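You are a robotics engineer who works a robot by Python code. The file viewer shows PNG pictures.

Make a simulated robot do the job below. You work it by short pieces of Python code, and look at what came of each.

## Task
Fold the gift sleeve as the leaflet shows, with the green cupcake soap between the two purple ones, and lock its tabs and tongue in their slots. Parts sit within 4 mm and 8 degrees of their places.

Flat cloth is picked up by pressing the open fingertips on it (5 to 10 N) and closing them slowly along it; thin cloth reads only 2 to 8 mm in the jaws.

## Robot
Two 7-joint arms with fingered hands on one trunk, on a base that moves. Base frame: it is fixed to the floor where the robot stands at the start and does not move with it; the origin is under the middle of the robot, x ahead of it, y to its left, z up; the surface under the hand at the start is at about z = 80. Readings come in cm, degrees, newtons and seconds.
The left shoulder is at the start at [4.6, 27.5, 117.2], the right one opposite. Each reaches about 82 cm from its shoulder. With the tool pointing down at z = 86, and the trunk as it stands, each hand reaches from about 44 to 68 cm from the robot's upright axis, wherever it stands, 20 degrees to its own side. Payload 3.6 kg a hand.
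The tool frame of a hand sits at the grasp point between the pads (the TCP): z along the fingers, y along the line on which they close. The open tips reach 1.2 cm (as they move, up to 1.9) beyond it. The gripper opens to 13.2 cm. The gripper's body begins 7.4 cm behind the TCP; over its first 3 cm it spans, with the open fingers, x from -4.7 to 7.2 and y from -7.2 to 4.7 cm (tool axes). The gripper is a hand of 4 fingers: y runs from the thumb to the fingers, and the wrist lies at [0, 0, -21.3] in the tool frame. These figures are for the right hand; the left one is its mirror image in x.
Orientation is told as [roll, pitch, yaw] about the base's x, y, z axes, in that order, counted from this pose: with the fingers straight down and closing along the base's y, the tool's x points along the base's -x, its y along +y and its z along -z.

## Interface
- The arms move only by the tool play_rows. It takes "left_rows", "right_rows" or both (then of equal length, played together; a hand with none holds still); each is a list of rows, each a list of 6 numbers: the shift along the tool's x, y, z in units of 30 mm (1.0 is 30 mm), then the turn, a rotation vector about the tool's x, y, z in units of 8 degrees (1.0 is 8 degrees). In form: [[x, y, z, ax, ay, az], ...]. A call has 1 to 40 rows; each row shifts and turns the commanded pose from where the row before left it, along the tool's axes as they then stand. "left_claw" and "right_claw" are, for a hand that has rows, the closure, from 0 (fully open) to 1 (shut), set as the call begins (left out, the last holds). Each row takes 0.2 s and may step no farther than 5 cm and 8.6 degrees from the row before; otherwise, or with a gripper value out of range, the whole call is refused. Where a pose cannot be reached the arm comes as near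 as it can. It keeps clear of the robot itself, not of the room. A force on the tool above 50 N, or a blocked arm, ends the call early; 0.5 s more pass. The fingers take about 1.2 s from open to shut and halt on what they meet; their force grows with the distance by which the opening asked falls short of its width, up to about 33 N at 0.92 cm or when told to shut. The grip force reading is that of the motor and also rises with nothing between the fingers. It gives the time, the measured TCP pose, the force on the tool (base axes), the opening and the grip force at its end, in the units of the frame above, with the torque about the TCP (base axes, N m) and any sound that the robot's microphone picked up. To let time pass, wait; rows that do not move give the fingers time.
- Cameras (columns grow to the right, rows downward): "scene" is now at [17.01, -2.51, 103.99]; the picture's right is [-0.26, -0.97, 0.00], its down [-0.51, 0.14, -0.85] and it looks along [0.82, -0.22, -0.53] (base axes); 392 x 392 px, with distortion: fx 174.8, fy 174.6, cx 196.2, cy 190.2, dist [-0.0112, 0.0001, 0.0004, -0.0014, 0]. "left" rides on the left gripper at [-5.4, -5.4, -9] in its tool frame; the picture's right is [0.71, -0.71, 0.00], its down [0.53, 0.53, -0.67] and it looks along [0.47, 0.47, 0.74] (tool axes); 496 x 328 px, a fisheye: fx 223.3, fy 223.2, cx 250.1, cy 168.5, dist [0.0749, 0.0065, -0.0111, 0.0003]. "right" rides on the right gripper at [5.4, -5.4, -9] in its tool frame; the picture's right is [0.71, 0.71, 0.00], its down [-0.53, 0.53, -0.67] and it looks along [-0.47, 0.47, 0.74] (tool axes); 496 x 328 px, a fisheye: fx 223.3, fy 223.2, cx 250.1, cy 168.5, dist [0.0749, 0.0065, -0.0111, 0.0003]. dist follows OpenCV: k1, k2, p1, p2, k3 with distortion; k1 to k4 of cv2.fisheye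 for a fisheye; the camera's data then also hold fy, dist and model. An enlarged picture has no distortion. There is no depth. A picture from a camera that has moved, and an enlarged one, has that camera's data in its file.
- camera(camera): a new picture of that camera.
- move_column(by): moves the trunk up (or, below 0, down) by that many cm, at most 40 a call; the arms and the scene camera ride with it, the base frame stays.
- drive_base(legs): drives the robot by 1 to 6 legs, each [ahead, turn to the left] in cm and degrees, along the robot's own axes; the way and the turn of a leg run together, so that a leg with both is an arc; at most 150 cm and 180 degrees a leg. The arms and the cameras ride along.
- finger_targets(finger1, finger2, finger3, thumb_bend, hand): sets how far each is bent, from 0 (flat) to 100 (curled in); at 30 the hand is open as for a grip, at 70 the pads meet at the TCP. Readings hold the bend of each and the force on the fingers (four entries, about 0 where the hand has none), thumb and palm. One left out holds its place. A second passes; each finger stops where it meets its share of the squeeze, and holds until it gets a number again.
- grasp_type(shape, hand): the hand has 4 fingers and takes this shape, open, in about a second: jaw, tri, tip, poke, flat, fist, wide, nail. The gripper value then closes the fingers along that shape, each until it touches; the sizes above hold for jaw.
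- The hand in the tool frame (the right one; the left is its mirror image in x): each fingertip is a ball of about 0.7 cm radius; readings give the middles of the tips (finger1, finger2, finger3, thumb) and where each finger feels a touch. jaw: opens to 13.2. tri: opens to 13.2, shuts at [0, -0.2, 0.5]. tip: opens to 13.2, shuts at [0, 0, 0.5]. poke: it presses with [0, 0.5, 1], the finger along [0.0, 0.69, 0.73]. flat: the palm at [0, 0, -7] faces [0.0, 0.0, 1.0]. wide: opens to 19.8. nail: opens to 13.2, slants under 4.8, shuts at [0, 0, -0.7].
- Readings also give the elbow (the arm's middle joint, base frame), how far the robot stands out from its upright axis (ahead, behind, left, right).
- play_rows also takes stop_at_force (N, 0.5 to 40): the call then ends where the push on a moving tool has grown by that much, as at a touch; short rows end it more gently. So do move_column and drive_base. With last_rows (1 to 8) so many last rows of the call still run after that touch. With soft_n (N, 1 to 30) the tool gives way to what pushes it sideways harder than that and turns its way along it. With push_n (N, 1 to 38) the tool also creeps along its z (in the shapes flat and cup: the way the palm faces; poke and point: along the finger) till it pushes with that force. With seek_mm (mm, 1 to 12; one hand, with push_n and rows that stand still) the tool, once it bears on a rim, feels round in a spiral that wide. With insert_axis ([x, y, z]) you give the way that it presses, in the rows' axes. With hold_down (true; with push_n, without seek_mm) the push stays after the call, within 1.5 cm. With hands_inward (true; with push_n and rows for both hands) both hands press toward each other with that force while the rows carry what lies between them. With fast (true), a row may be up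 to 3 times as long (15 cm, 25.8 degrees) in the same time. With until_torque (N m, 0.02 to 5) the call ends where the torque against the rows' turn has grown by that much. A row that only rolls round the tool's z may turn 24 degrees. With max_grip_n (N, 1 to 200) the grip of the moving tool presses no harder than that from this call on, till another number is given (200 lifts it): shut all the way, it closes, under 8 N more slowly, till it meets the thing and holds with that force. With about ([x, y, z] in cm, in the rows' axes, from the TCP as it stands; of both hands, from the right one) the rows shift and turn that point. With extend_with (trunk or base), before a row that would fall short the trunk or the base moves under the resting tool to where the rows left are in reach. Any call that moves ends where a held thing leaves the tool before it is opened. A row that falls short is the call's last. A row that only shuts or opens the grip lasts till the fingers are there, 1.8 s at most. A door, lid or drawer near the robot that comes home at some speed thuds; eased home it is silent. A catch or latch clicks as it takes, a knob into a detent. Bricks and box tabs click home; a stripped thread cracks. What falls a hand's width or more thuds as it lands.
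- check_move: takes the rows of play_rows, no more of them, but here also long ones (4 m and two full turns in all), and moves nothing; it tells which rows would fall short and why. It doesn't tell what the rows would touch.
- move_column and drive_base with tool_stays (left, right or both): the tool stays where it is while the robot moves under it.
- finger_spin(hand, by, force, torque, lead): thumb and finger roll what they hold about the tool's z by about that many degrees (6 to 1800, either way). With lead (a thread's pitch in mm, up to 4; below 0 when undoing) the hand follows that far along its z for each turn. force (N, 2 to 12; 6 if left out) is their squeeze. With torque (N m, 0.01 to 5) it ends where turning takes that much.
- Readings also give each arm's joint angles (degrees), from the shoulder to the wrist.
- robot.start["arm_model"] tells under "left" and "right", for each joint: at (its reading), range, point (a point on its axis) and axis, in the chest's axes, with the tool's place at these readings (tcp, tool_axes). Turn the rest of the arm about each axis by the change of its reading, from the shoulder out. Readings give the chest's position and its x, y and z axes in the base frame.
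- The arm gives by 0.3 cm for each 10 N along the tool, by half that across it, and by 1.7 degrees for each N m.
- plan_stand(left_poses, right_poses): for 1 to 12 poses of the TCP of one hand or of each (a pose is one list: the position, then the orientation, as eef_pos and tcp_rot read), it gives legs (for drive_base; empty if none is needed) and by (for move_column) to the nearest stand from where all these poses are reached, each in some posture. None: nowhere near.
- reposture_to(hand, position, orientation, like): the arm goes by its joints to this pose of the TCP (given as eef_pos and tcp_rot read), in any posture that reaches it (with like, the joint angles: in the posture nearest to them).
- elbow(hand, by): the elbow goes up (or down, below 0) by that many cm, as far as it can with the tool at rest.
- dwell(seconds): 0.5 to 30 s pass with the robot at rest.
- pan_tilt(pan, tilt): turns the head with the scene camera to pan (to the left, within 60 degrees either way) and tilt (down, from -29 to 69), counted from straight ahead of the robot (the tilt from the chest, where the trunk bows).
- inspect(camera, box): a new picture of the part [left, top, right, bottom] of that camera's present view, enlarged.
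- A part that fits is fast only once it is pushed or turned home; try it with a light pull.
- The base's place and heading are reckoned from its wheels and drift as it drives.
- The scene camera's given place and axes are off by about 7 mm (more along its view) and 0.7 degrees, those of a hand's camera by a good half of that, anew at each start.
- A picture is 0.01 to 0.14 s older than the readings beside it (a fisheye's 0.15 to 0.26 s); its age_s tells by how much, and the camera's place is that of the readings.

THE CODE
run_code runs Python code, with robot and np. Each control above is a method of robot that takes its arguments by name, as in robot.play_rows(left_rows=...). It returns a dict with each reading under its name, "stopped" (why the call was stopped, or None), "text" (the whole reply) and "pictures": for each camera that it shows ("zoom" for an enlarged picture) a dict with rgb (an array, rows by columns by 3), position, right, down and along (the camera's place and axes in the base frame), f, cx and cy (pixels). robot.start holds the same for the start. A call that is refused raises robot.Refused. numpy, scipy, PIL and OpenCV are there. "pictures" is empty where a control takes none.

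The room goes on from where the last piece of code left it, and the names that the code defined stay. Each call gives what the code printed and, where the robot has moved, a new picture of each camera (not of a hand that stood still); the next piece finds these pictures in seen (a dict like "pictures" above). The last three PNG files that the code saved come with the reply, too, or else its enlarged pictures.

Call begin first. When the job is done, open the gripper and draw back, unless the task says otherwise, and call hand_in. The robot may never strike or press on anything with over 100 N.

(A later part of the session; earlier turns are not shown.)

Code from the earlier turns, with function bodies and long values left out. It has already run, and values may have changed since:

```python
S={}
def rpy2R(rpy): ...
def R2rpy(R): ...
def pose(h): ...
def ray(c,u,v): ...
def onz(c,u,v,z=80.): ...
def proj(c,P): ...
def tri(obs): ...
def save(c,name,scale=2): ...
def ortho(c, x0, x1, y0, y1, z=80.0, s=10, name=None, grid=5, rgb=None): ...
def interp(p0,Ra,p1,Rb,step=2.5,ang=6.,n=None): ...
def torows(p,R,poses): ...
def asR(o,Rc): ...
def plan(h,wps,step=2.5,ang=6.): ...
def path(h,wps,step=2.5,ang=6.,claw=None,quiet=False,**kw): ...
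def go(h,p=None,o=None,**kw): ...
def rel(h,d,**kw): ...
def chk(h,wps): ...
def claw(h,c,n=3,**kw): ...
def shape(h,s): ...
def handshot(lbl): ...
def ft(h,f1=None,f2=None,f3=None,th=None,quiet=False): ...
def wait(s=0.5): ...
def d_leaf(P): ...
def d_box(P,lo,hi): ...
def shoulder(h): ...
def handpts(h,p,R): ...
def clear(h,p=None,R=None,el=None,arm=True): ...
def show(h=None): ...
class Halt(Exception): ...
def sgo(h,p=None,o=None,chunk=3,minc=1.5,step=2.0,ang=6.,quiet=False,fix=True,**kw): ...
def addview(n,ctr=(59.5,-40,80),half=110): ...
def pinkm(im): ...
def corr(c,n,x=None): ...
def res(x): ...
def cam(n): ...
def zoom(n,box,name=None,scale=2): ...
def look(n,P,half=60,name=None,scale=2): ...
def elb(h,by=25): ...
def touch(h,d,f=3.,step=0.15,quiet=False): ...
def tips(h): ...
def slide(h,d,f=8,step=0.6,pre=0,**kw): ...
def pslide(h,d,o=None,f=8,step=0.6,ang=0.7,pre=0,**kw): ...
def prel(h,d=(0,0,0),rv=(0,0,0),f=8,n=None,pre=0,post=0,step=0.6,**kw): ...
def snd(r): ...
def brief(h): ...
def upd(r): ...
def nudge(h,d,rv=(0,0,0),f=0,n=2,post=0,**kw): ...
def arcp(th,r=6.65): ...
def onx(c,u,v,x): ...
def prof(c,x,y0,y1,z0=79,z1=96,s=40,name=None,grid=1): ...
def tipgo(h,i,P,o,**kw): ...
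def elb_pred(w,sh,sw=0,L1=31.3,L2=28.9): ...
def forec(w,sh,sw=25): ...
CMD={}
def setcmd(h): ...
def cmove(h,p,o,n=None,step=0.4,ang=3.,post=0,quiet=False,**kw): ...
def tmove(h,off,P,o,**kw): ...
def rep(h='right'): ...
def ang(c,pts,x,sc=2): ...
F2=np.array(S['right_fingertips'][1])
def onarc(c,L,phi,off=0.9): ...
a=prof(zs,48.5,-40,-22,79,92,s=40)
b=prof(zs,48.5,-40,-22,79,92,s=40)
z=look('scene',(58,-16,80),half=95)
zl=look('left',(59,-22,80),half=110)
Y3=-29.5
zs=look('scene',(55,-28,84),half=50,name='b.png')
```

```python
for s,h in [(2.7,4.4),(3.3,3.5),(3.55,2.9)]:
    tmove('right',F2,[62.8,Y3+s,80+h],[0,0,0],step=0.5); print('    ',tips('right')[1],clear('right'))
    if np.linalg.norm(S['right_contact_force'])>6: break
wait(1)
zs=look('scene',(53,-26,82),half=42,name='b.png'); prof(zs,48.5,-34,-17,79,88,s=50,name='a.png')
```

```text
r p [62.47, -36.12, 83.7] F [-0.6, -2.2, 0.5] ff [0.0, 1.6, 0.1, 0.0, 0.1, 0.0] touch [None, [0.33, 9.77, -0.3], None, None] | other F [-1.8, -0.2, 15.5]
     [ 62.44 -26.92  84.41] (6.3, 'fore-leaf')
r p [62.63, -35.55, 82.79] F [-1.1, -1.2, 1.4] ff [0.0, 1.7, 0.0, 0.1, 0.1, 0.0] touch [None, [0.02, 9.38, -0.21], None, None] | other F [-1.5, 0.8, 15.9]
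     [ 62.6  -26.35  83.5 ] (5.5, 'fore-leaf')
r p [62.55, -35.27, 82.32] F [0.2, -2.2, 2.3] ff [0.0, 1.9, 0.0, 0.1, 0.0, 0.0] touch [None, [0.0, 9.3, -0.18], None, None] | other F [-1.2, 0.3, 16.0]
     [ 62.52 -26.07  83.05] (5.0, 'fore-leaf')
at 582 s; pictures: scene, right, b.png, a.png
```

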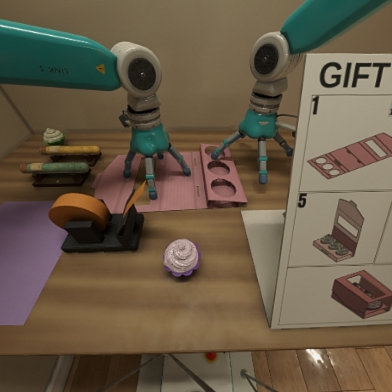

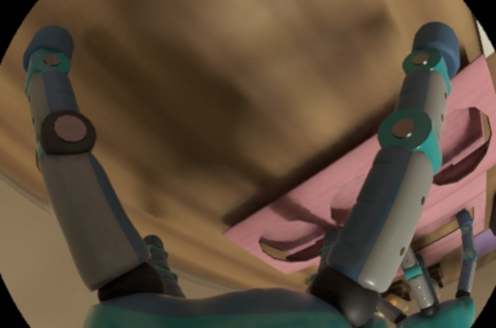

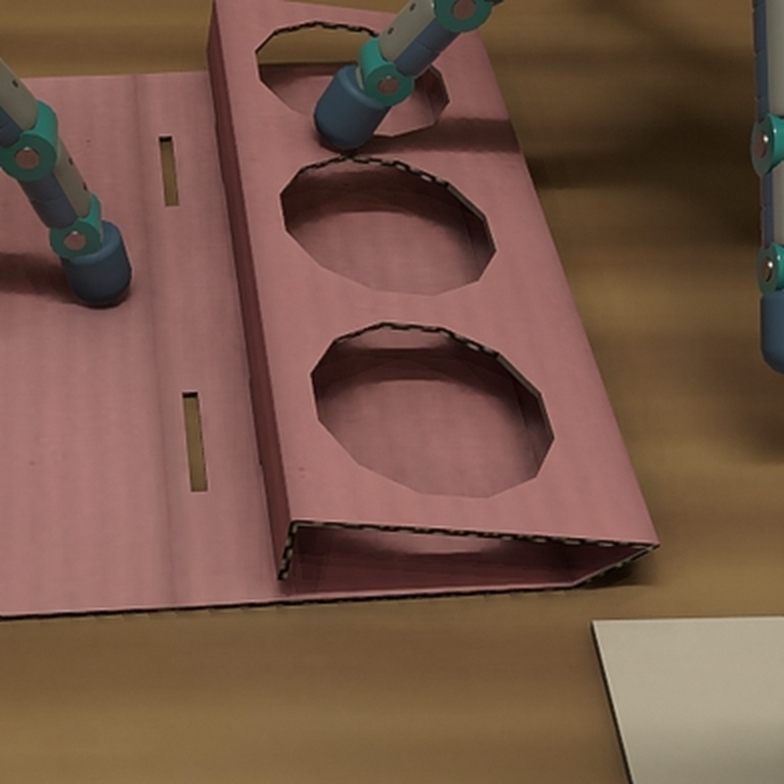

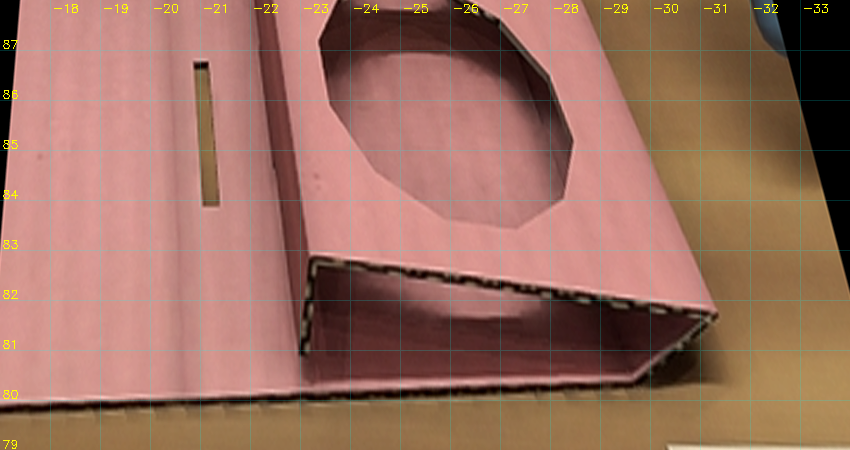

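```python
for s,h in [(2.7,4.4),(1.0,6.0),(-1.5,6.8),(-4,6.8)]:
    tmove('right',F2,[62.8,Y3+s,80+h],[0,0,0],step=0.8,quiet=True)
wait(1)
zs=look('scene',(53,-28,84),half=50,name='b.png'); prof(zs,48.5,-36,-17,79,92,s=45,name='a.png')
sgo('right',[62.5,-42,88],[0,0,0])
shape('right','tip'); wait(1)
claw('right',0.77,n=6); wait(1); print(S['right_fingertips'],S['right_bend'])
```

```text
right pos [62.38, -42.05, 88.0] rot [-0.1, -0.1, 0.1] F [-0.3, -0.3, 0.2] w 12.44 ff [0.0, 0.0, 0.0, 0.0, 0.0, 0.0] elb [43.72, -54.68, 127.29] clr (8.5, 'hand-leaf')
right tip tips [[9.58, -0.01, -0.88], [-0.01, 7.46, 0.47], [-9.67, -0.04, -0.98], [0.0, -7.28, 0.49]] bend [5.0, 29.0, 5.0, 14.0] w 13.18
right pos [62.38, -42.03, 87.99] rot [-0.1, -0.1, 0.1] F [0.3, -0.7, -0.8] w 3.15 ff [0.0, 0.1, 0.0, 0.0, 0.0, 0.0] elb [43.57, -54.6, 127.23] clr (8.7, 'hand-leaf')
[[9.61, -0.04, -1.01], [-0.03, 2.21, 0.43], [-9.4, -0.03, -0.66], [0.06, -2.24, 0.42]] [5.0, 61.0, 7.0, 60.0]
at 596 s; pictures: scene, right, b.png, a.png
```

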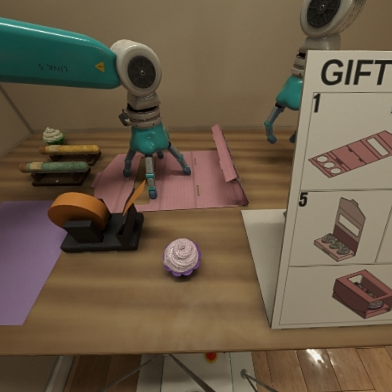

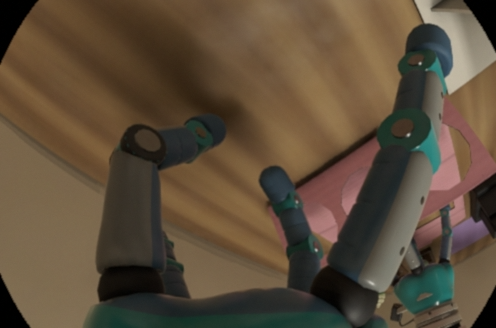

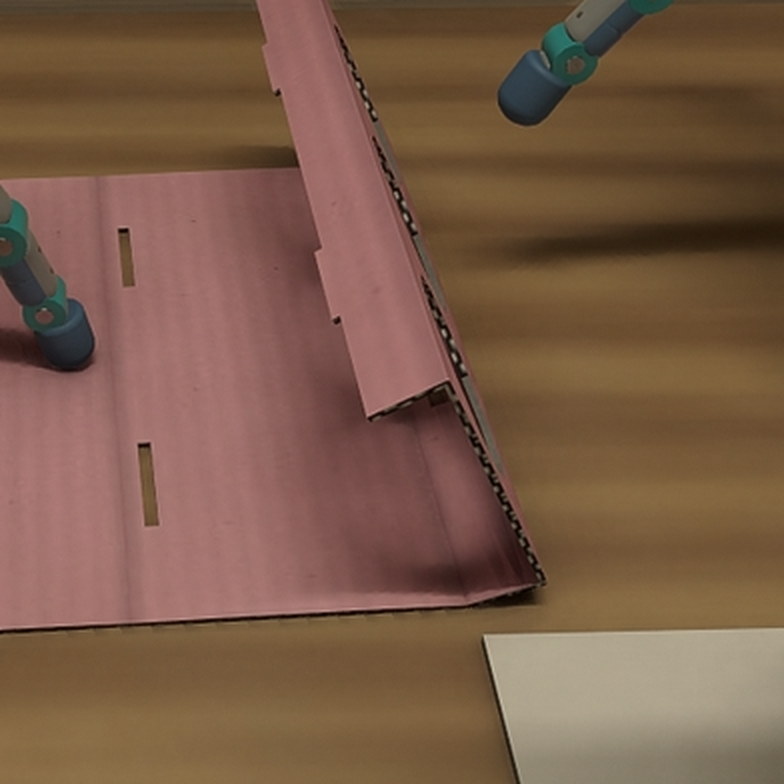

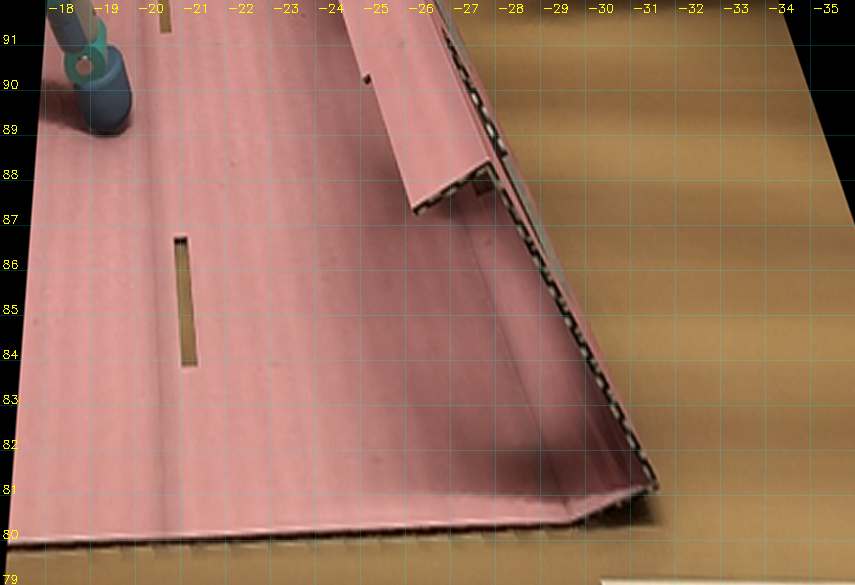

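```python
F2=np.array(S['right_fingertips'][1]); TH=np.array(S['right_fingertips'][3])
tipgo('right',1,[62.7,Y3-4,86],[22,0,0])
elb('right',6)
def sync(h):
    # average a few readings is not possible at rest; take the measured pose
    setcmd(h)
sync('right')
for s,h in [(-1.6,4.9),(-0.5,4.65),(0.4,4.2),(1.0,3.4),(1.25,2.95)]:
    tmove('right',F2,[62.7,Y3+s,80+h],[22,0,0],step=0.5); rep()
    if np.linalg.norm(S['right_contact_force'])>8: break
wait(0.5)
zs=look('scene',(53,-27,82),half=42,name='b.png'); prof(zs,48.5,-34,-17,79,88,s=50,name='c.png')
zr=look('right',tips('right')[3]*0.6+tips('right')[1]*0.4,half=80,name='a.png')
```

```text
right pos [62.68, -35.61, 85.57] rot [22.2, 0.2, -0.2] F [0.1, 0.6, 0.6] w 3.17 ff [0.0, 0.0, 0.0, 0.0, 0.0, 0.0] elb [42.68, -57.23, 121.26] clr (4.9, 'fore-leaf')
[[ 53.07 -36.    86.52]
 [ 62.72 -33.4   86.01]
 [ 72.08 -35.92  86.14]
 [ 62.61 -37.53  84.33]]
right pos [62.68, -35.75, 85.55] rot [22.3, 0.3, -0.2] F [0.1, -0.4, -0.1] w 3.17 ff [0.0, 0.1, 0.0, 0.0, 0.0, 0.0] elb [43.9, -53.27, 124.86] clr (7.0, 'fore-leaf')
[91.8, 30.9, -129.5, 66.5, 159.1, -36.0, -81.5]
r p [62.65, -33.2, 84.4] F [0.1, 0.3, -0.6] ff [0.0, 0.0, 0.0, 0.0, 0.0, 0.0] touch None | other F [-0.4, -0.1, 17.7]
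     th [ 62.58 -35.12  83.16] f2 [ 62.69 -30.99  84.84] f1 [ 53.04 -33.59  85.32] [22.2, 0.0, -0.2] w 3.17 gf 0.1 (5.9, 'fore-leaf')
r p [62.7, -32.27, 84.22] F [0.2, -0.5, 0.4] ff [0.0, 0.2, 0.1, 0.0, 0.0, 0.0] touch None | other F [-0.8, -0.3, 14.8]
     th [ 62.63 -34.19  82.98] f2 [ 62.74 -30.06  84.66] f1 [ 53.09 -32.66  85.16] [22.2, 0.1, -0.2] w 3.18 gf 0.0 (5.4, 'fore-leaf')
r p [62.78, -31.19, 83.93] F [0.3, -0.8, 0.9] ff [0.0, 1.1, 0.0, 0.1, 0.1, 0.1] touch [None, [0.39, 1.86, 1.3], None, None] | other F [-1.3, 0.4, 15.5]
     th [ 62.71 -33.11  82.69] f2 [ 62.87 -29.05  84.23] f1 [ 53.17 -31.58  84.85] [22.2, 0.0, -0.2] w 3.02 gf 0.0 (4.9, 'fore-leaf')
r p [62.73, -30.62, 83.13] F [0.9, -1.4, 1.7] ff [0.0, 1.9, 0.1, 0.0, 0.0, 0.1] touch [None, [0.22, 2.16, 1.26], None, None] | other F [-0.1, 0.6, 15.8]
     th [ 62.66 -32.53  81.89] f2 [ 62.85 -28.41  83.45] f1 [ 53.12 -31.01  84.05] [22.3, 0.0, -0.2] w 3.11 gf 0.0 (4.1, 'fore-leaf')
r p [62.64, -30.38, 82.74] F [0.7, -1.2, 2.5] ff [0.0, 2.4, 0.1, 0.1, 0.0, 0.1] touch [None, [0.13, 2.1, 1.28], None, None] | other F [-0.4, 1.0, 16.1]
     th [ 62.58 -32.29  81.5 ] f2 [ 62.75 -28.17  83.06] f1 [ 53.03 -30.78  83.66] [22.3, 0.0, -0.1] w 3.11 gf 0.1 (3.8, 'fore-leaf')
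at 605 s; pictures: scene, right, b.png, c.png, a.png
```

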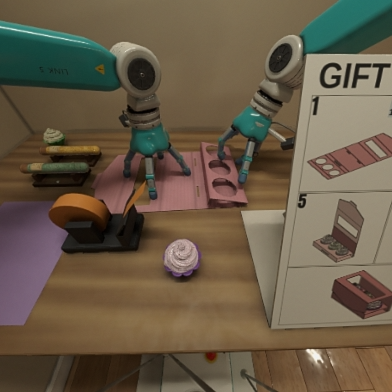

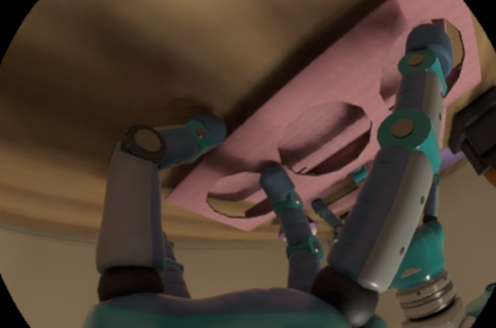

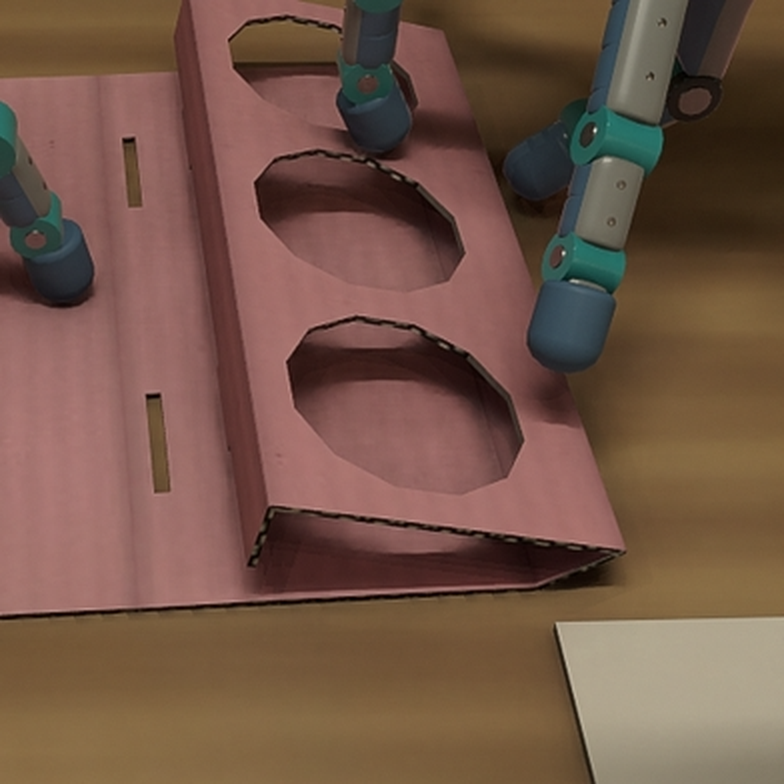

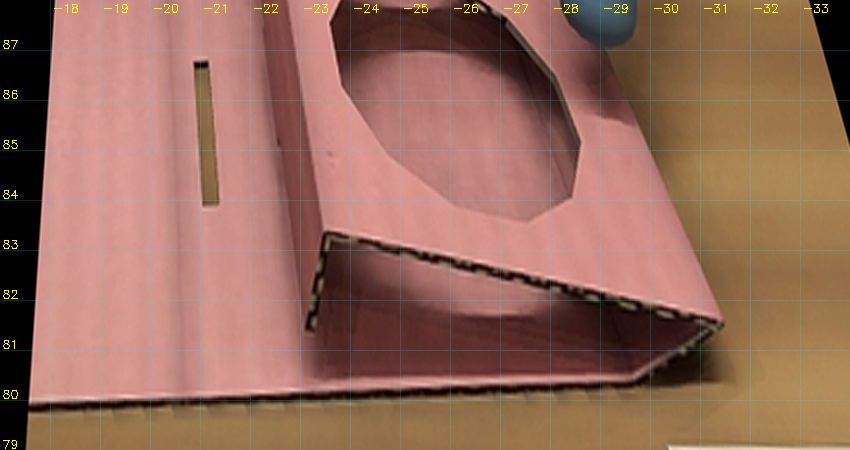

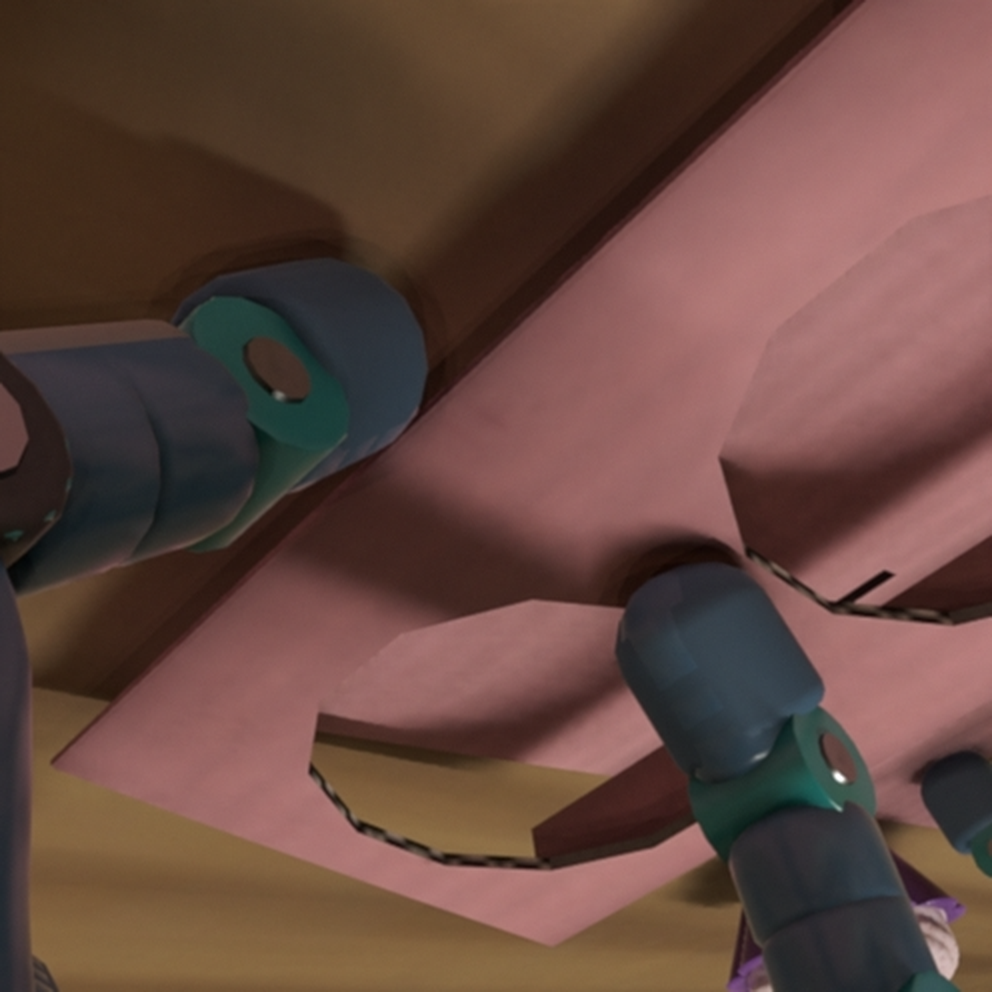

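```python
for y,z,a in [(-32.1,80.93,27),(-31.7,80.95,27),(-31.35,81.15,27),(-31.0,81.35,26),(-30.65,81.5,26)]:
    tmove('right',TH,[62.6,y,z],[a,0,0],post=1); rep()
    if np.linalg.norm(S['right_contact_force'])>10: break
zs=look('scene',(53,-27,82),half=42,name='b.png'); prof(zs,48.5,-34,-17,79,88,s=50,name='c.png')
zr=look('right',tips('right')[3]*0.6+tips('right')[1]*0.4,half=80,name='a.png')
```

```text
r p [62.66, -30.24, 82.41] F [-0.5, -0.8, 1.1] ff [0.0, 1.8, 0.0, 0.0, 0.0, 0.0] touch [None, [0.22, 2.01, 1.16], None, None] | other F [0.9, 0.5, 14.8]
     th [ 62.59 -32.05  81.02] f2 [ 62.73 -28.13  82.94] f1 [ 53.05 -30.68  83.29] [26.9, 0.0, -0.3] w 3.14 gf 0.1 (2.8, 'fore-leaf')
r p [62.71, -29.94, 82.39] F [0.6, -3.6, 1.0] ff [0.0, 2.3, 0.0, 0.0, 0.5, 0.0] touch [None, [0.41, 2.06, 1.21], None, [0.04, -1.64, 0.45]] | other F [-0.4, 1.5, 15.0]
     th [ 62.64 -31.75  81.  ] f2 [ 62.74 -27.8   82.99] f1 [ 53.1  -30.38  83.27] [26.9, 0.0, -0.3] w 3.15 gf 0.0 (2.7, 'fore-leaf')
r p [62.71, -29.69, 82.52] F [-1.2, -4.0, 0.4] ff [0.0, 2.6, 0.0, 0.0, 0.9, 0.1] touch [None, [0.43, 1.87, 1.19], None, [0.01, -1.68, 0.41]] | other F [-0.3, 1.7, 15.6]
     th [ 62.71 -31.45  80.97] f2 [ 62.68 -27.62  83.07] f1 [ 53.1  -30.11  83.4 ] [26.8, 0.0, -0.4] w 2.91 gf 0.1 (2.6, 'fore-leaf')
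r p [62.56, -29.3, 82.64] F [1.2, -2.0, 0.0] ff [0.0, 1.5, 0.0, 0.1, 2.5, 0.0] touch [None, [0.15, 2.56, 1.41], None, [-0.01, -1.76, 0.44]] | other F [0.2, 0.8, 15.0]
     th [ 62.6  -31.18  81.17] f2 [ 62.49 -26.75  83.14] f1 [ 52.95 -29.81  83.53] [26.1, 0.0, 0.2] w 3.12 gf 0.1 (2.8, 'fore-leaf')
r p [62.78, -28.81, 82.95] F [0.1, -3.5, 0.7] ff [0.0, 2.6, 0.1, 0.0, 4.3, 0.0] touch [None, [0.09, 1.55, 1.13], None, [-0.04, -1.85, 0.29]] | other F [-0.5, 0.9, 14.1]
     th [ 62.81 -30.69  81.49] f2 [ 62.73 -27.09  83.38] f1 [ 53.78 -29.06  83.29] [26.0, 0.0, 0.1] w 3.11 gf 4.1 (3.0, 'fore-leaf')
at 610 s; pictures: scene, right, b.png, c.png, a.png
```

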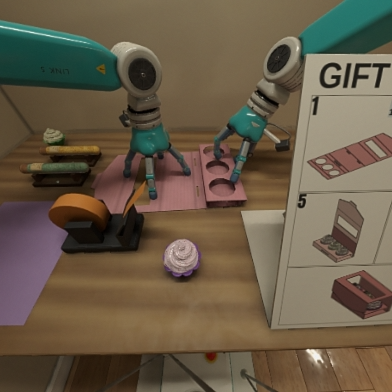

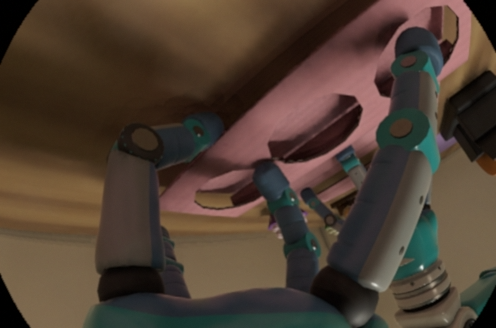

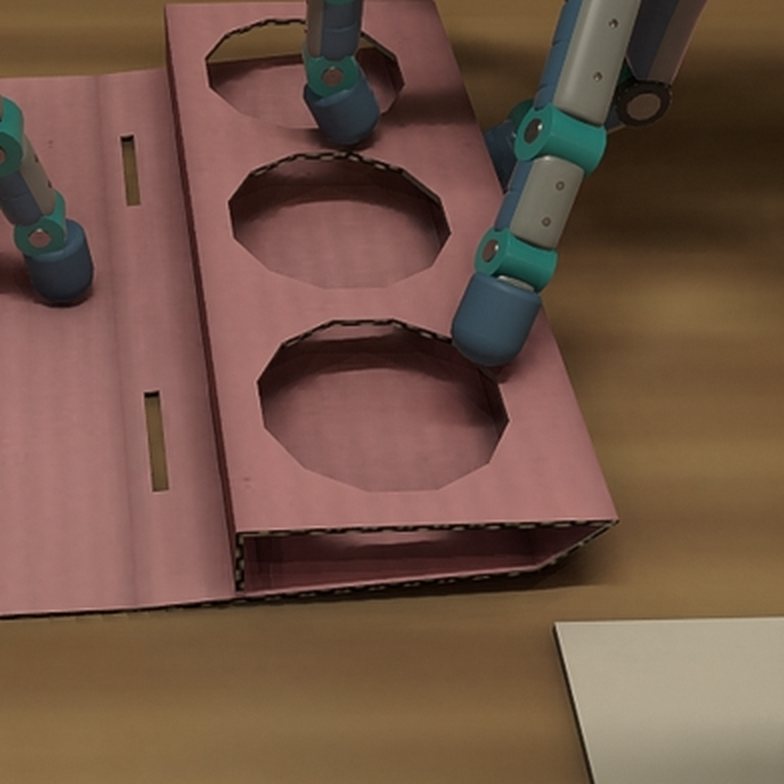

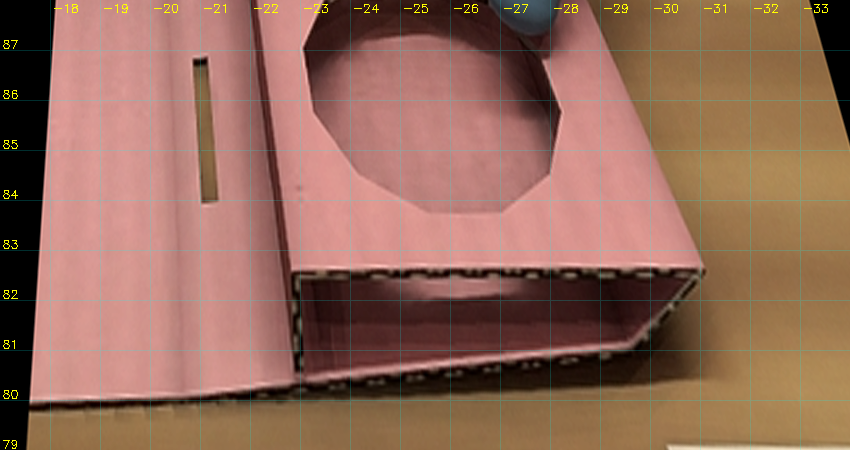

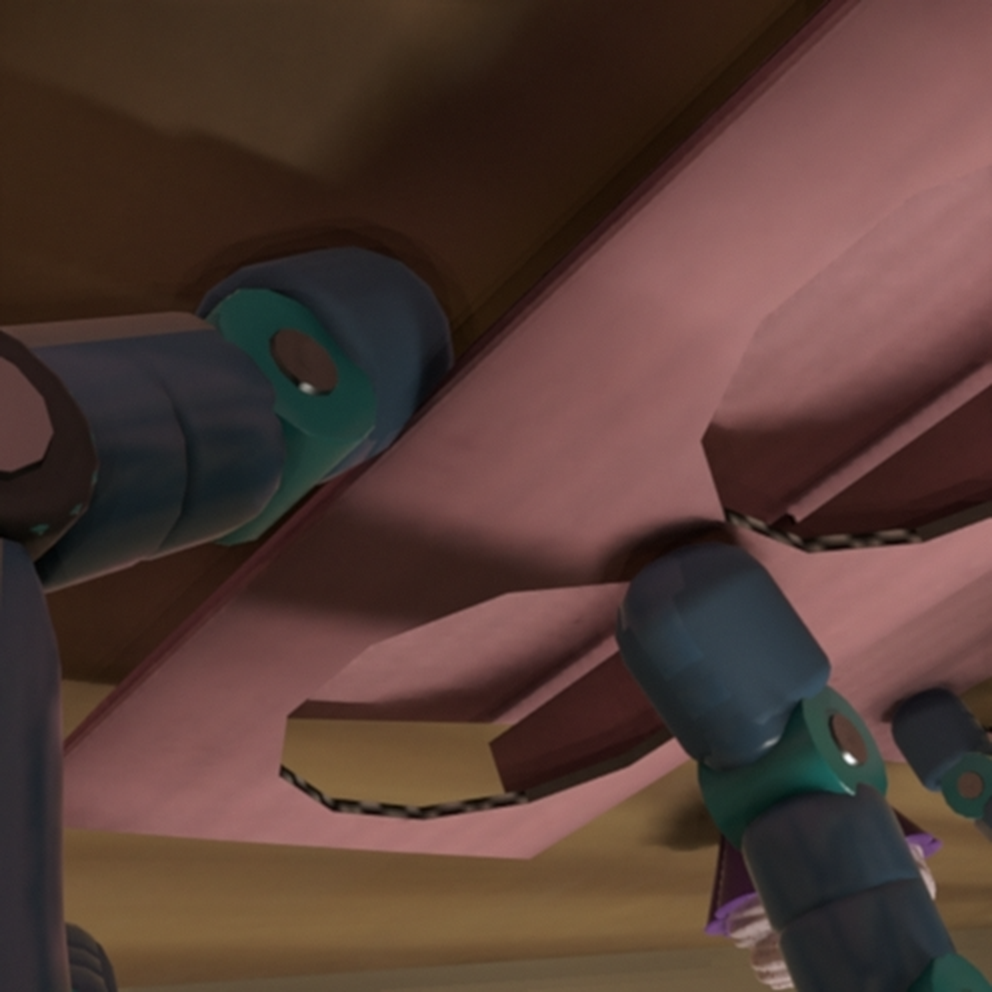

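```python
for y,z,a in [(-30.4,81.45,25),(-30.15,81.45,24),(-29.9,81.45,23)]:
    tmove('right',TH,[62.6,y,z],[a,0,0],post=1); rep()
    if np.linalg.norm(S['right_contact_force'])>12: break
zs=look('scene',(53,-27,82),half=42,name='b.png'); prof(zs,48.5,-34,-17,79,88,s=50,name='c.png')
```

```text
r p [62.73, -28.63, 82.83] F [-0.1, -4.6, 0.5] ff [1.5, 0.8, 0.0, 0.1, 4.4, 0.1] touch [[8.54, -0.17, 0.34], [0.23, 1.38, 0.94], None, [-0.02, -2.03, 0.42]] | other F [-0.2, 1.0, 15.3]
     th [ 62.75 -30.59  81.37] f2 [ 62.78 -27.08  83.2 ] f1 [ 54.13 -28.65  82.93] [24.8, 0.1, -0.1] w 3.1 gf 3.9 (3.2, 'fore-leaf')
r p [62.68, -28.4, 82.81] F [-0.1, -6.2, 3.4] ff [1.7, 4.2, 0.1, 0.0, 9.4, 0.0] touch [[8.35, -0.26, 0.32], [0.05, 1.03, 0.79], None, [-0.01, -2.11, 0.4]] | other F [-1.1, 1.0, 15.4]
     th [ 62.75 -30.51  81.34] f2 [ 62.62 -27.3   83.24] f1 [ 54.17 -28.51  82.94] [23.7, 0.0, -0.1] w 3.18 gf 7.6 (3.5, 'fore-leaf')
r p [62.71, -28.28, 82.72] F [0.6, -7.3, 2.6] ff [1.8, 2.8, 0.0, 0.0, 7.0, 0.0] touch [[8.37, -0.26, 0.43], [-0.1, 0.86, 0.79], None, [-0.03, -2.21, 0.52]] | other F [-0.1, 1.5, 15.6]
     th [ 62.7  -30.43  81.11] f2 [ 62.72 -27.19  83.05] f1 [ 54.36 -28.23  82.88] [23.0, 0.3, -0.2] w 3.16 gf 4.7 (3.3, 'fore-leaf')
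at 612 s; pictures: scene, right, b.png, c.png
```

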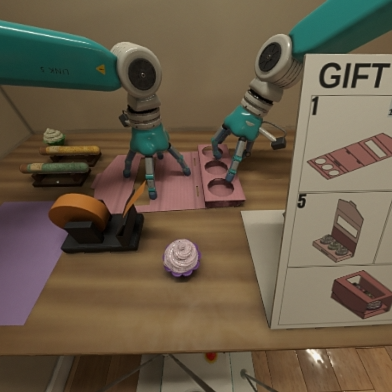

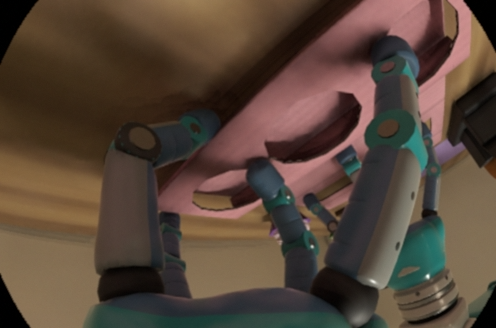

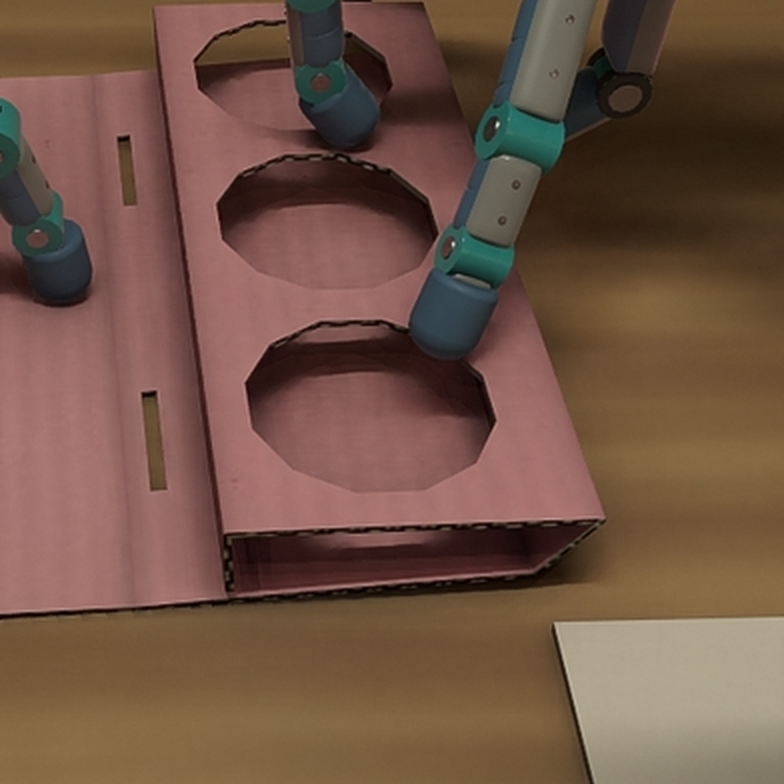

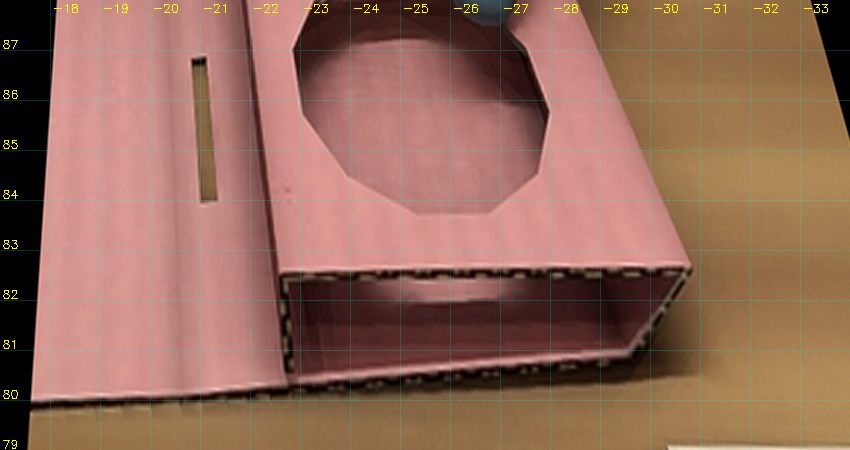

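```python
for y,z,a in [(-29.6,81.5,23),(-29.3,81.55,23),(-29.0,81.6,23)]:
    tmove('right',TH,[62.6,y,z],[a,0,0],post=1); rep()
    if np.linalg.norm(S['right_contact_force'])>15: break
zs=look('scene',(53,-27,82),half=42,name='b.png'); prof(zs,48.5,-34,-17,79,88,s=50,name='c.png')
```

```text
r p [62.72, -28.12, 82.78] F [-0.3, -8.5, 1.2] ff [1.7, 2.7, 0.0, 0.0, 8.3, 0.0] touch [[8.2, -0.31, 0.38], [-0.14, 0.89, 0.8], None, [0.01, -2.28, 0.49]] | other F [0.4, 2.2, 15.0]
     th [ 62.75 -30.41  81.18] f2 [ 62.73 -27.03  83.11] f1 [ 54.31 -28.01  82.81] [22.9, 0.3, -0.3] w 3.16 gf 5.7 (3.7, 'fore-leaf')
r p [62.75, -27.84, 82.79] F [0.8, -9.7, 1.9] ff [1.4, 1.1, 0.0, 0.0, 9.0, 0.0] touch [[8.27, -0.27, 0.47], [-0.17, 1.24, 0.93], None, [-0.03, -2.36, 0.64]] | other F [-0.1, 2.5, 15.5]
     th [ 62.77 -30.18  81.21] f2 [ 62.72 -26.47  83.16] f1 [ 54.43 -27.81  82.83] [22.4, 0.4, -0.3] w 3.16 gf 4.1 (3.4, 'fore-leaf')
STOP stopped in row 2 (right hand): the held thing left the tool; the commanded pose is now the
r p [62.79, -27.89, 82.94] F [-0.9, -7.8, 2.8] ff [0.1, 5.1, 0.1, 0.0, 5.3, 0.0] touch [None, [-0.01, 1.82, 1.25], None, [0.02, -1.91, 0.74]] | other F [-0.6, 3.6, 16.5]
     th [ 62.77 -29.88  81.52] f2 [ 62.79 -25.91  83.24] f1 [ 53.32 -28.2   83.66] [21.8, 0.3, -0.2] w 3.06 gf 0.0 (3.9, 'fore-leaf')
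at 615 s; pictures: scene, right, b.png, c.png
```

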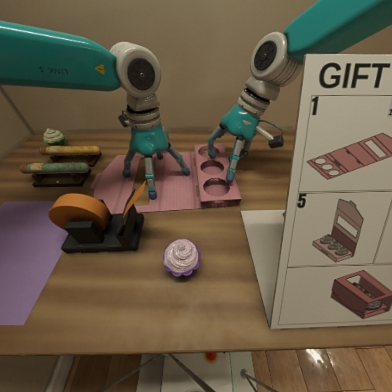

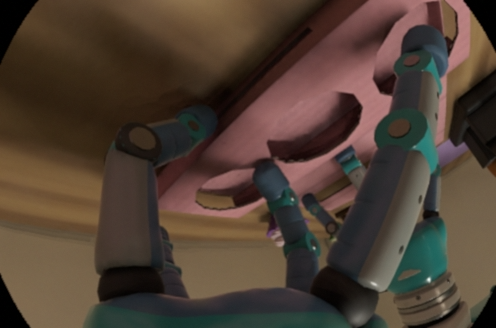

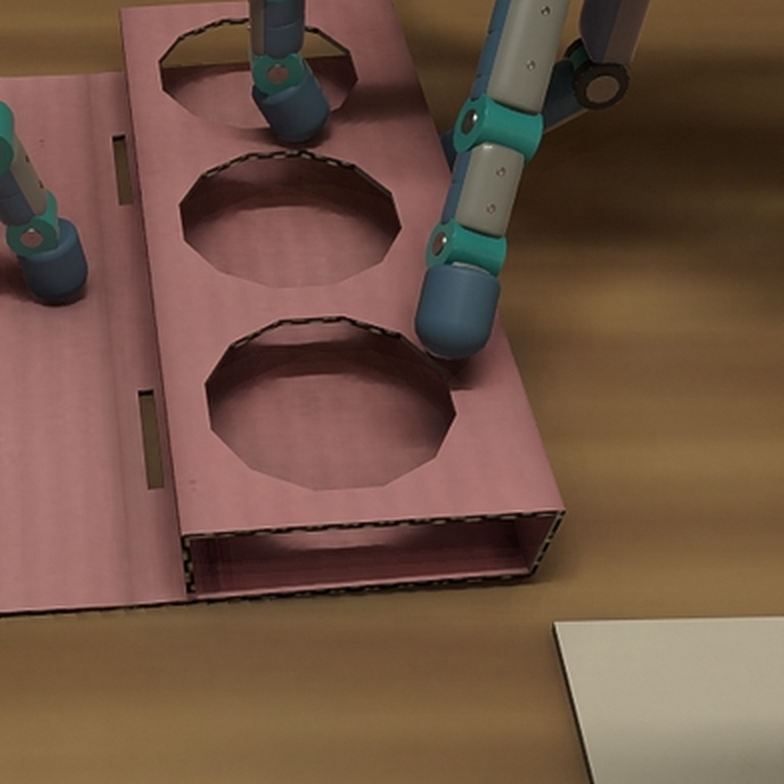

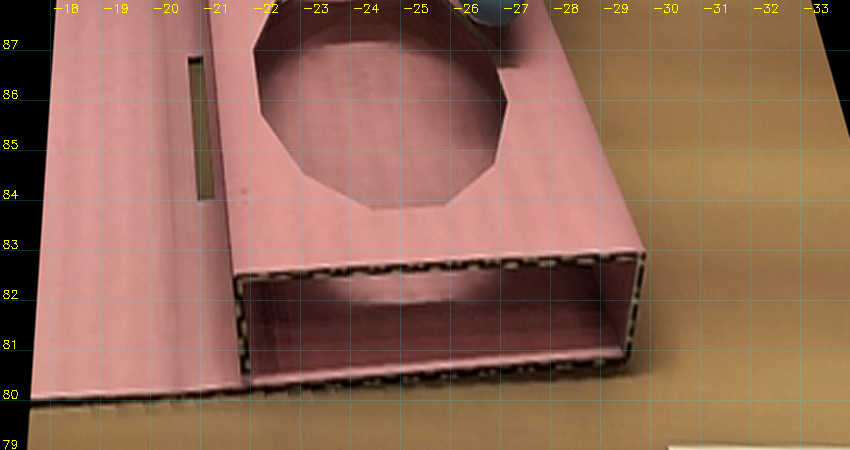

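```python
print(CMD['right'][0]+CMD['right'][1]@TH)
for y,z,a in [(-29.6,81.7,25),(-29.35,81.72,26),(-29.1,81.75,27)]:
    r=tmove('right',TH,[62.6,y,z],[a,0,0],post=1); rep()
    if np.linalg.norm(S['right_contact_force'])>15: break
zs=look('scene',(53,-25,82),half=38,name='b.png'); prof(zs,48.5,-34,-17,79,88,s=50,name='c.png')
```

```text
[ 62.72 -29.81  81.72]
r p [62.74, -27.88, 82.96] F [2.2, -8.4, 1.0] ff [0.1, 0.1, 0.1, 0.1, 8.5, 0.1] touch [None, None, None, [-0.01, -1.75, 0.67]] | other F [-0.5, 2.9, 15.6]
     th [ 62.75 -29.64  81.6 ] f2 [ 62.76 -25.2   83.43] f1 [ 53.49 -28.17  83.52] [24.9, -0.2, -0.2] w 3.13 gf 0.0 (3.2, 'fore-leaf')
r p [62.66, -27.68, 83.07] F [1.1, -10.5, 0.2] ff [0.0, 0.1, 0.1, 0.0, 10.1, 0.0] touch [None, None, None, [0.02, -2.01, 0.78]] | other F [-0.4, 3.8, 17.1]
     th [ 62.67 -29.56  81.56] f2 [ 62.61 -25.48  83.56] f1 [ 53.61 -27.75  83.38] [25.8, 0.1, -0.3] w 3.03 gf 0.1 (3.0, 'fore-leaf')
  extra: {'heard': 'click, click'}
r p [62.79, -27.62, 82.94] F [1.1, -11.6, 1.3] ff [0.1, 0.1, 0.0, 0.1, 11.7, 0.1] touch [None, None, None, [0.07, -1.99, 0.84]] | other F [-0.3, 5.5, 16.5]
     th [ 62.82 -29.4   81.39] f2 [ 62.75 -25.43  83.46] f1 [ 53.74 -27.67  83.2 ] [26.6, -0.2, -0.5] w 3.12 gf 0.0 (3.0, 'fore-leaf')
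at 618 s; pictures: scene, right, b.png, c.png
```

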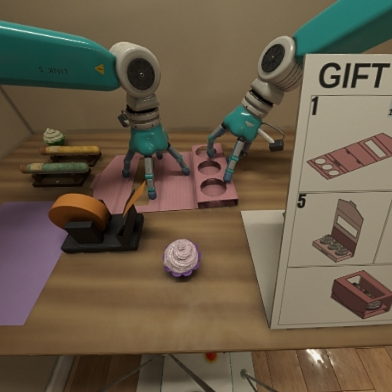

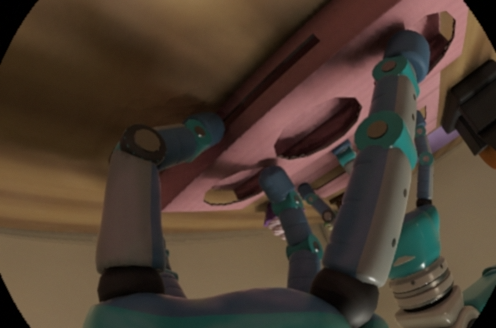

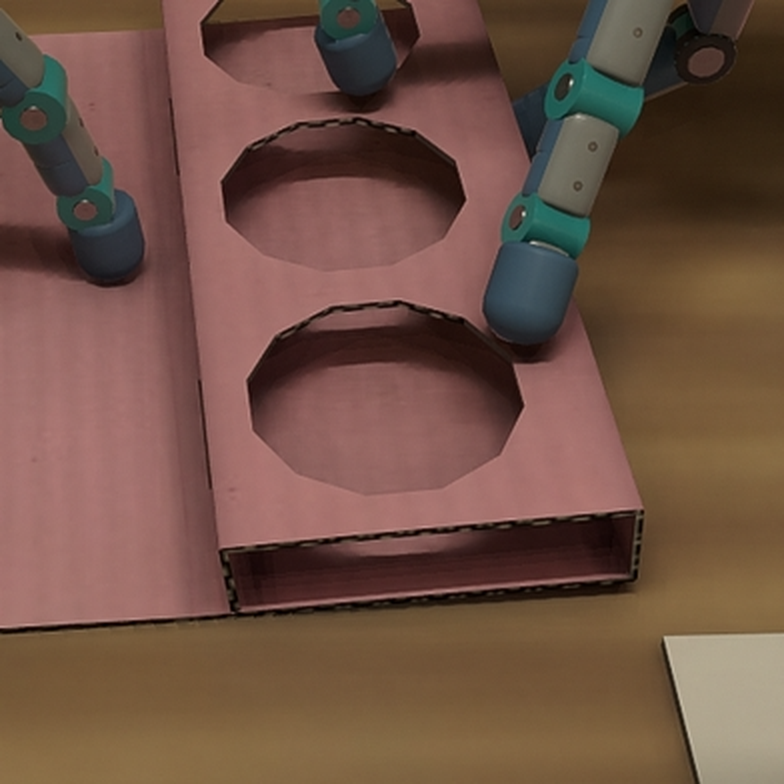

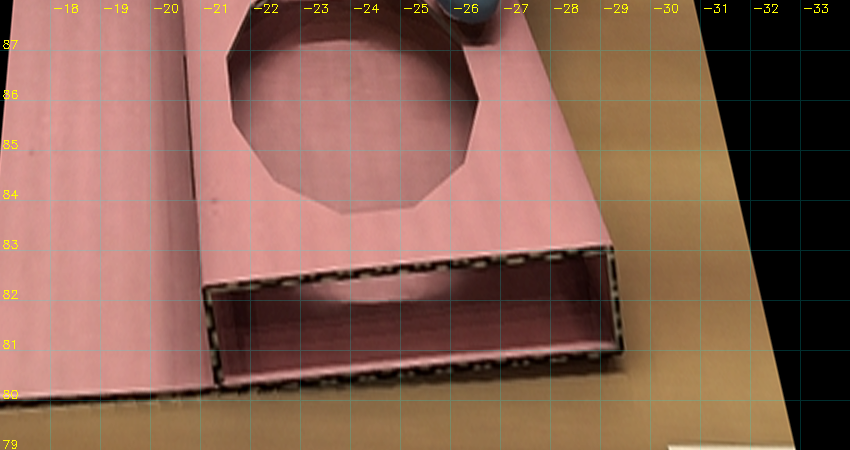

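```python
for y,z,a in [(-29.7,81.7,26),(-30.4,81.7,26),(-31.3,81.75,26)]:
    r=tmove('right',TH,[62.6,y,z],[a,0,0],post=1); rep()
wait(2)
zs=look('scene',(50,-25,81),half=30,name='b.png'); prof(zs,48.5,-34,-17,79,85,s=55,name='c.png')
```

```text
r p [62.78, -28.02, 82.9] F [1.1, -7.6, 1.6] ff [0.0, 0.0, 0.0, 0.0, 8.2, 0.0] touch [None, None, None, [-0.06, -1.53, 0.55]] | other F [-1.2, 4.1, 16.7]
     th [ 62.81 -29.44  81.73] f2 [ 62.73 -25.82  83.39] f1 [ 53.3  -28.35  83.67] [26.0, -0.1, -0.3] w 3.0 gf 0.1 (3.1, 'fore-leaf')
r p [62.63, -28.11, 82.93] F [-0.3, -0.3, -0.8] ff [0.0, 0.0, 0.0, 0.1, 0.2, 0.0] touch None | other F [0.3, 3.4, 16.0]
     th [ 62.62 -29.67  81.76] f2 [ 62.58 -25.92  83.44] f1 [ 52.93 -28.48  83.86] [26.4, 0.1, -0.2] w 3.05 gf 0.2 (2.7, 'fore-leaf')
r p [62.56, -29.13, 83.01] F [0.2, 0.3, 1.1] ff [0.0, 0.0, 0.0, 0.0, 0.0, 0.0] touch None | other F [-1.1, 4.2, 15.9]
     th [ 62.58 -30.8   81.66] f2 [ 62.51 -26.94  83.52] f1 [ 52.86 -29.5   83.93] [26.4, 0.0, -0.2] w 3.04 gf 0.1 (2.9, 'fore-leaf')
at 623 s; pictures: scene, right, b.png, c.png
```

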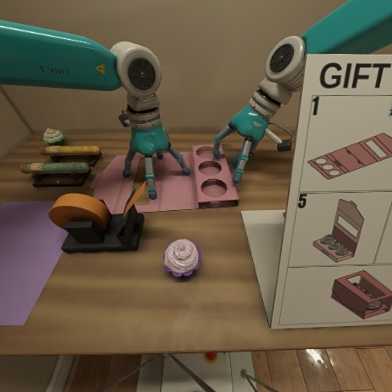

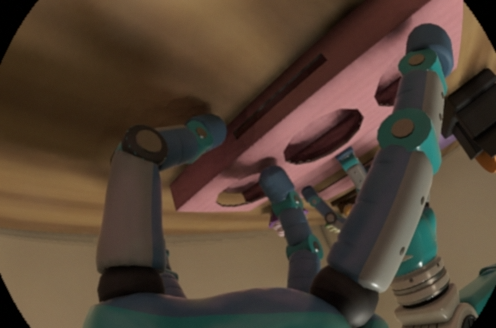

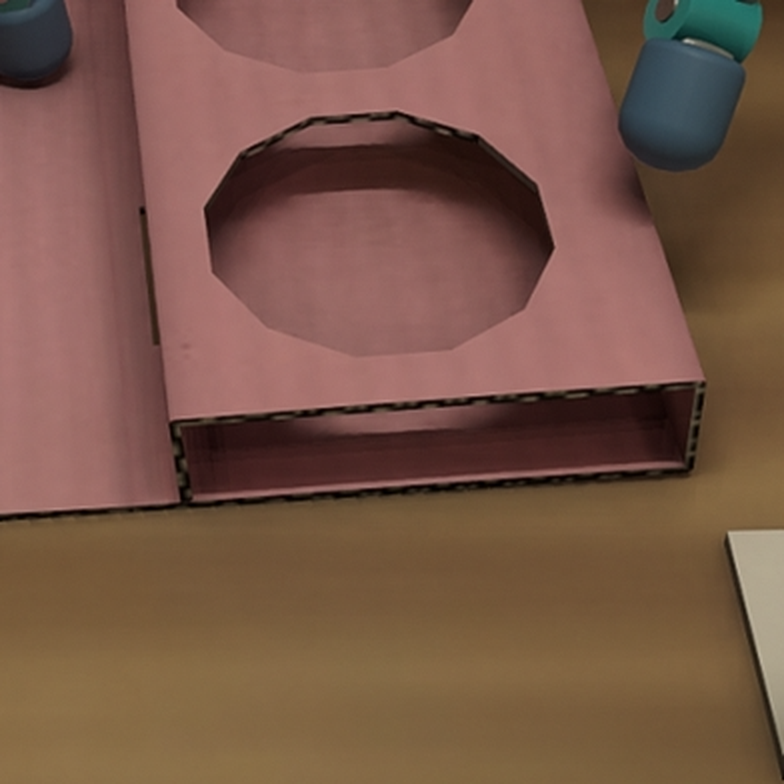

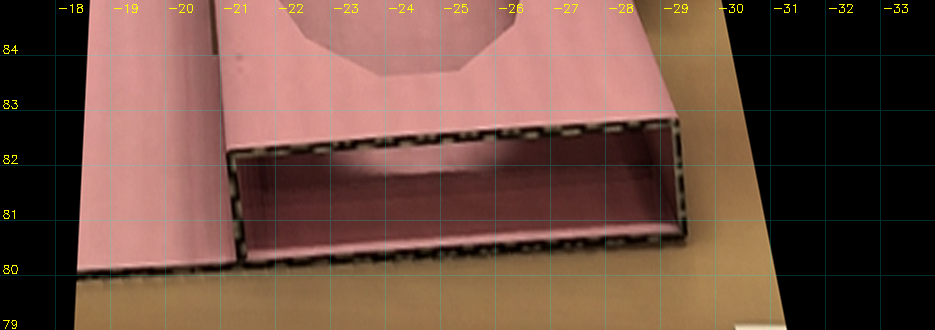

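```python
tmove('right',TH,[62.3,-33,85],[20,0,0],step=1.5,quiet=True)
sgo('right',[60,-42,98],[0,0,0])
sgo('right',[56,-48,118],[0,0,0])
shape('right','jaw')
nudge('left',[0,0,4],n=3)
sgo('left',[59,-17,100],[0,0,90])
shape('left','wide'); wait(1)
zl=look('left',(59,-25,82),half=100,name='a.png')
ortho(zl,45,73,-33,-15,z=82.3,s=40,grid=1,name='b.png')
print(robot.plan_stand(left_poses=[[74,21,84,0,0,45],[71.9,-10.2,84,0,0,45],[65.9,-24.8,84,0,0,45]])['text'])
print(robot.plan_stand(left_poses=[[37.7,-18.3,84,0,0,45],[52,-24.8,84,0,0,45]])['text'])
chk('left',[([37.7,-18.3,100],[0,0,45]),([37.7,-18.3,83.6],[0,0,45])])
```

```text
right pos [59.96, -42.01, 98.04] rot [0.3, 0.2, 0.0] F [-0.1, 0.0, -0.4] w 3.04 ff [0.1, 0.1, 0.0, 0.0, 0.0, 0.1] elb [40.94, -56.4, 135.32] clr (8.3, 'hand-leaf')
right pos [56.17, -48.09, 118.18] rot [-0.1, 0.1, 0.1] F [-0.6, -0.5, 0.0] w 3.04 ff [0.0, 0.0, 0.1, 0.0, 0.0, 0.1] elb [32.02, -63.04, 143.93] clr (11.4, 'hand-leaf')
right jaw tips [[7.35, 0.03, 0.46], [-0.01, 7.04, 0.64], [-7.46, 0.03, 0.47], [-0.02, -7.2, 0.52]] bend [29.0, 31.0, 29.0, 32.0] w 12.48
l p [59.06, -11.6, 84.47] F [0.0, -0.4, 0.0] ff [0.0, 0.0, 0.1, 0.1, 0.0, 0.0] touch None | other F [0.0, 0.8, -0.2]
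left pos [58.98, -17.02, 100.04] rot [0.1, 0.0, 89.7] F [0.1, 0.0, -0.5] w 13.15 ff [0.0, 0.1, 0.1, 0.0, 0.0, 0.0] elb [45.28, 8.47, 120.23] clr (9.2, 'hand-disp')
left wide tips [[-10.27, -0.01, -1.6], [-0.02, 10.32, -1.63], [10.24, 0.04, -1.6], [0.06, -10.25, -1.61]] bend [0.0, 0.0, 0.0, 2.0] w 19.32
legs: [[7.5, 0.0], [0.0, -15.0]]
by: -10.0
legs: [[7.5, 0.0]]
by: 0.0
7 every row is in reach
left fingertips at the last pose, as now bent (base frame): [[45.1, -10.8, 85.3], [30.4, -10.8, 85.2], [30.5, -25.4, 85.2], [45.1, -25.5, 85.4]]
at 640 s; pictures: scene, right, left, a.png, b.png
```

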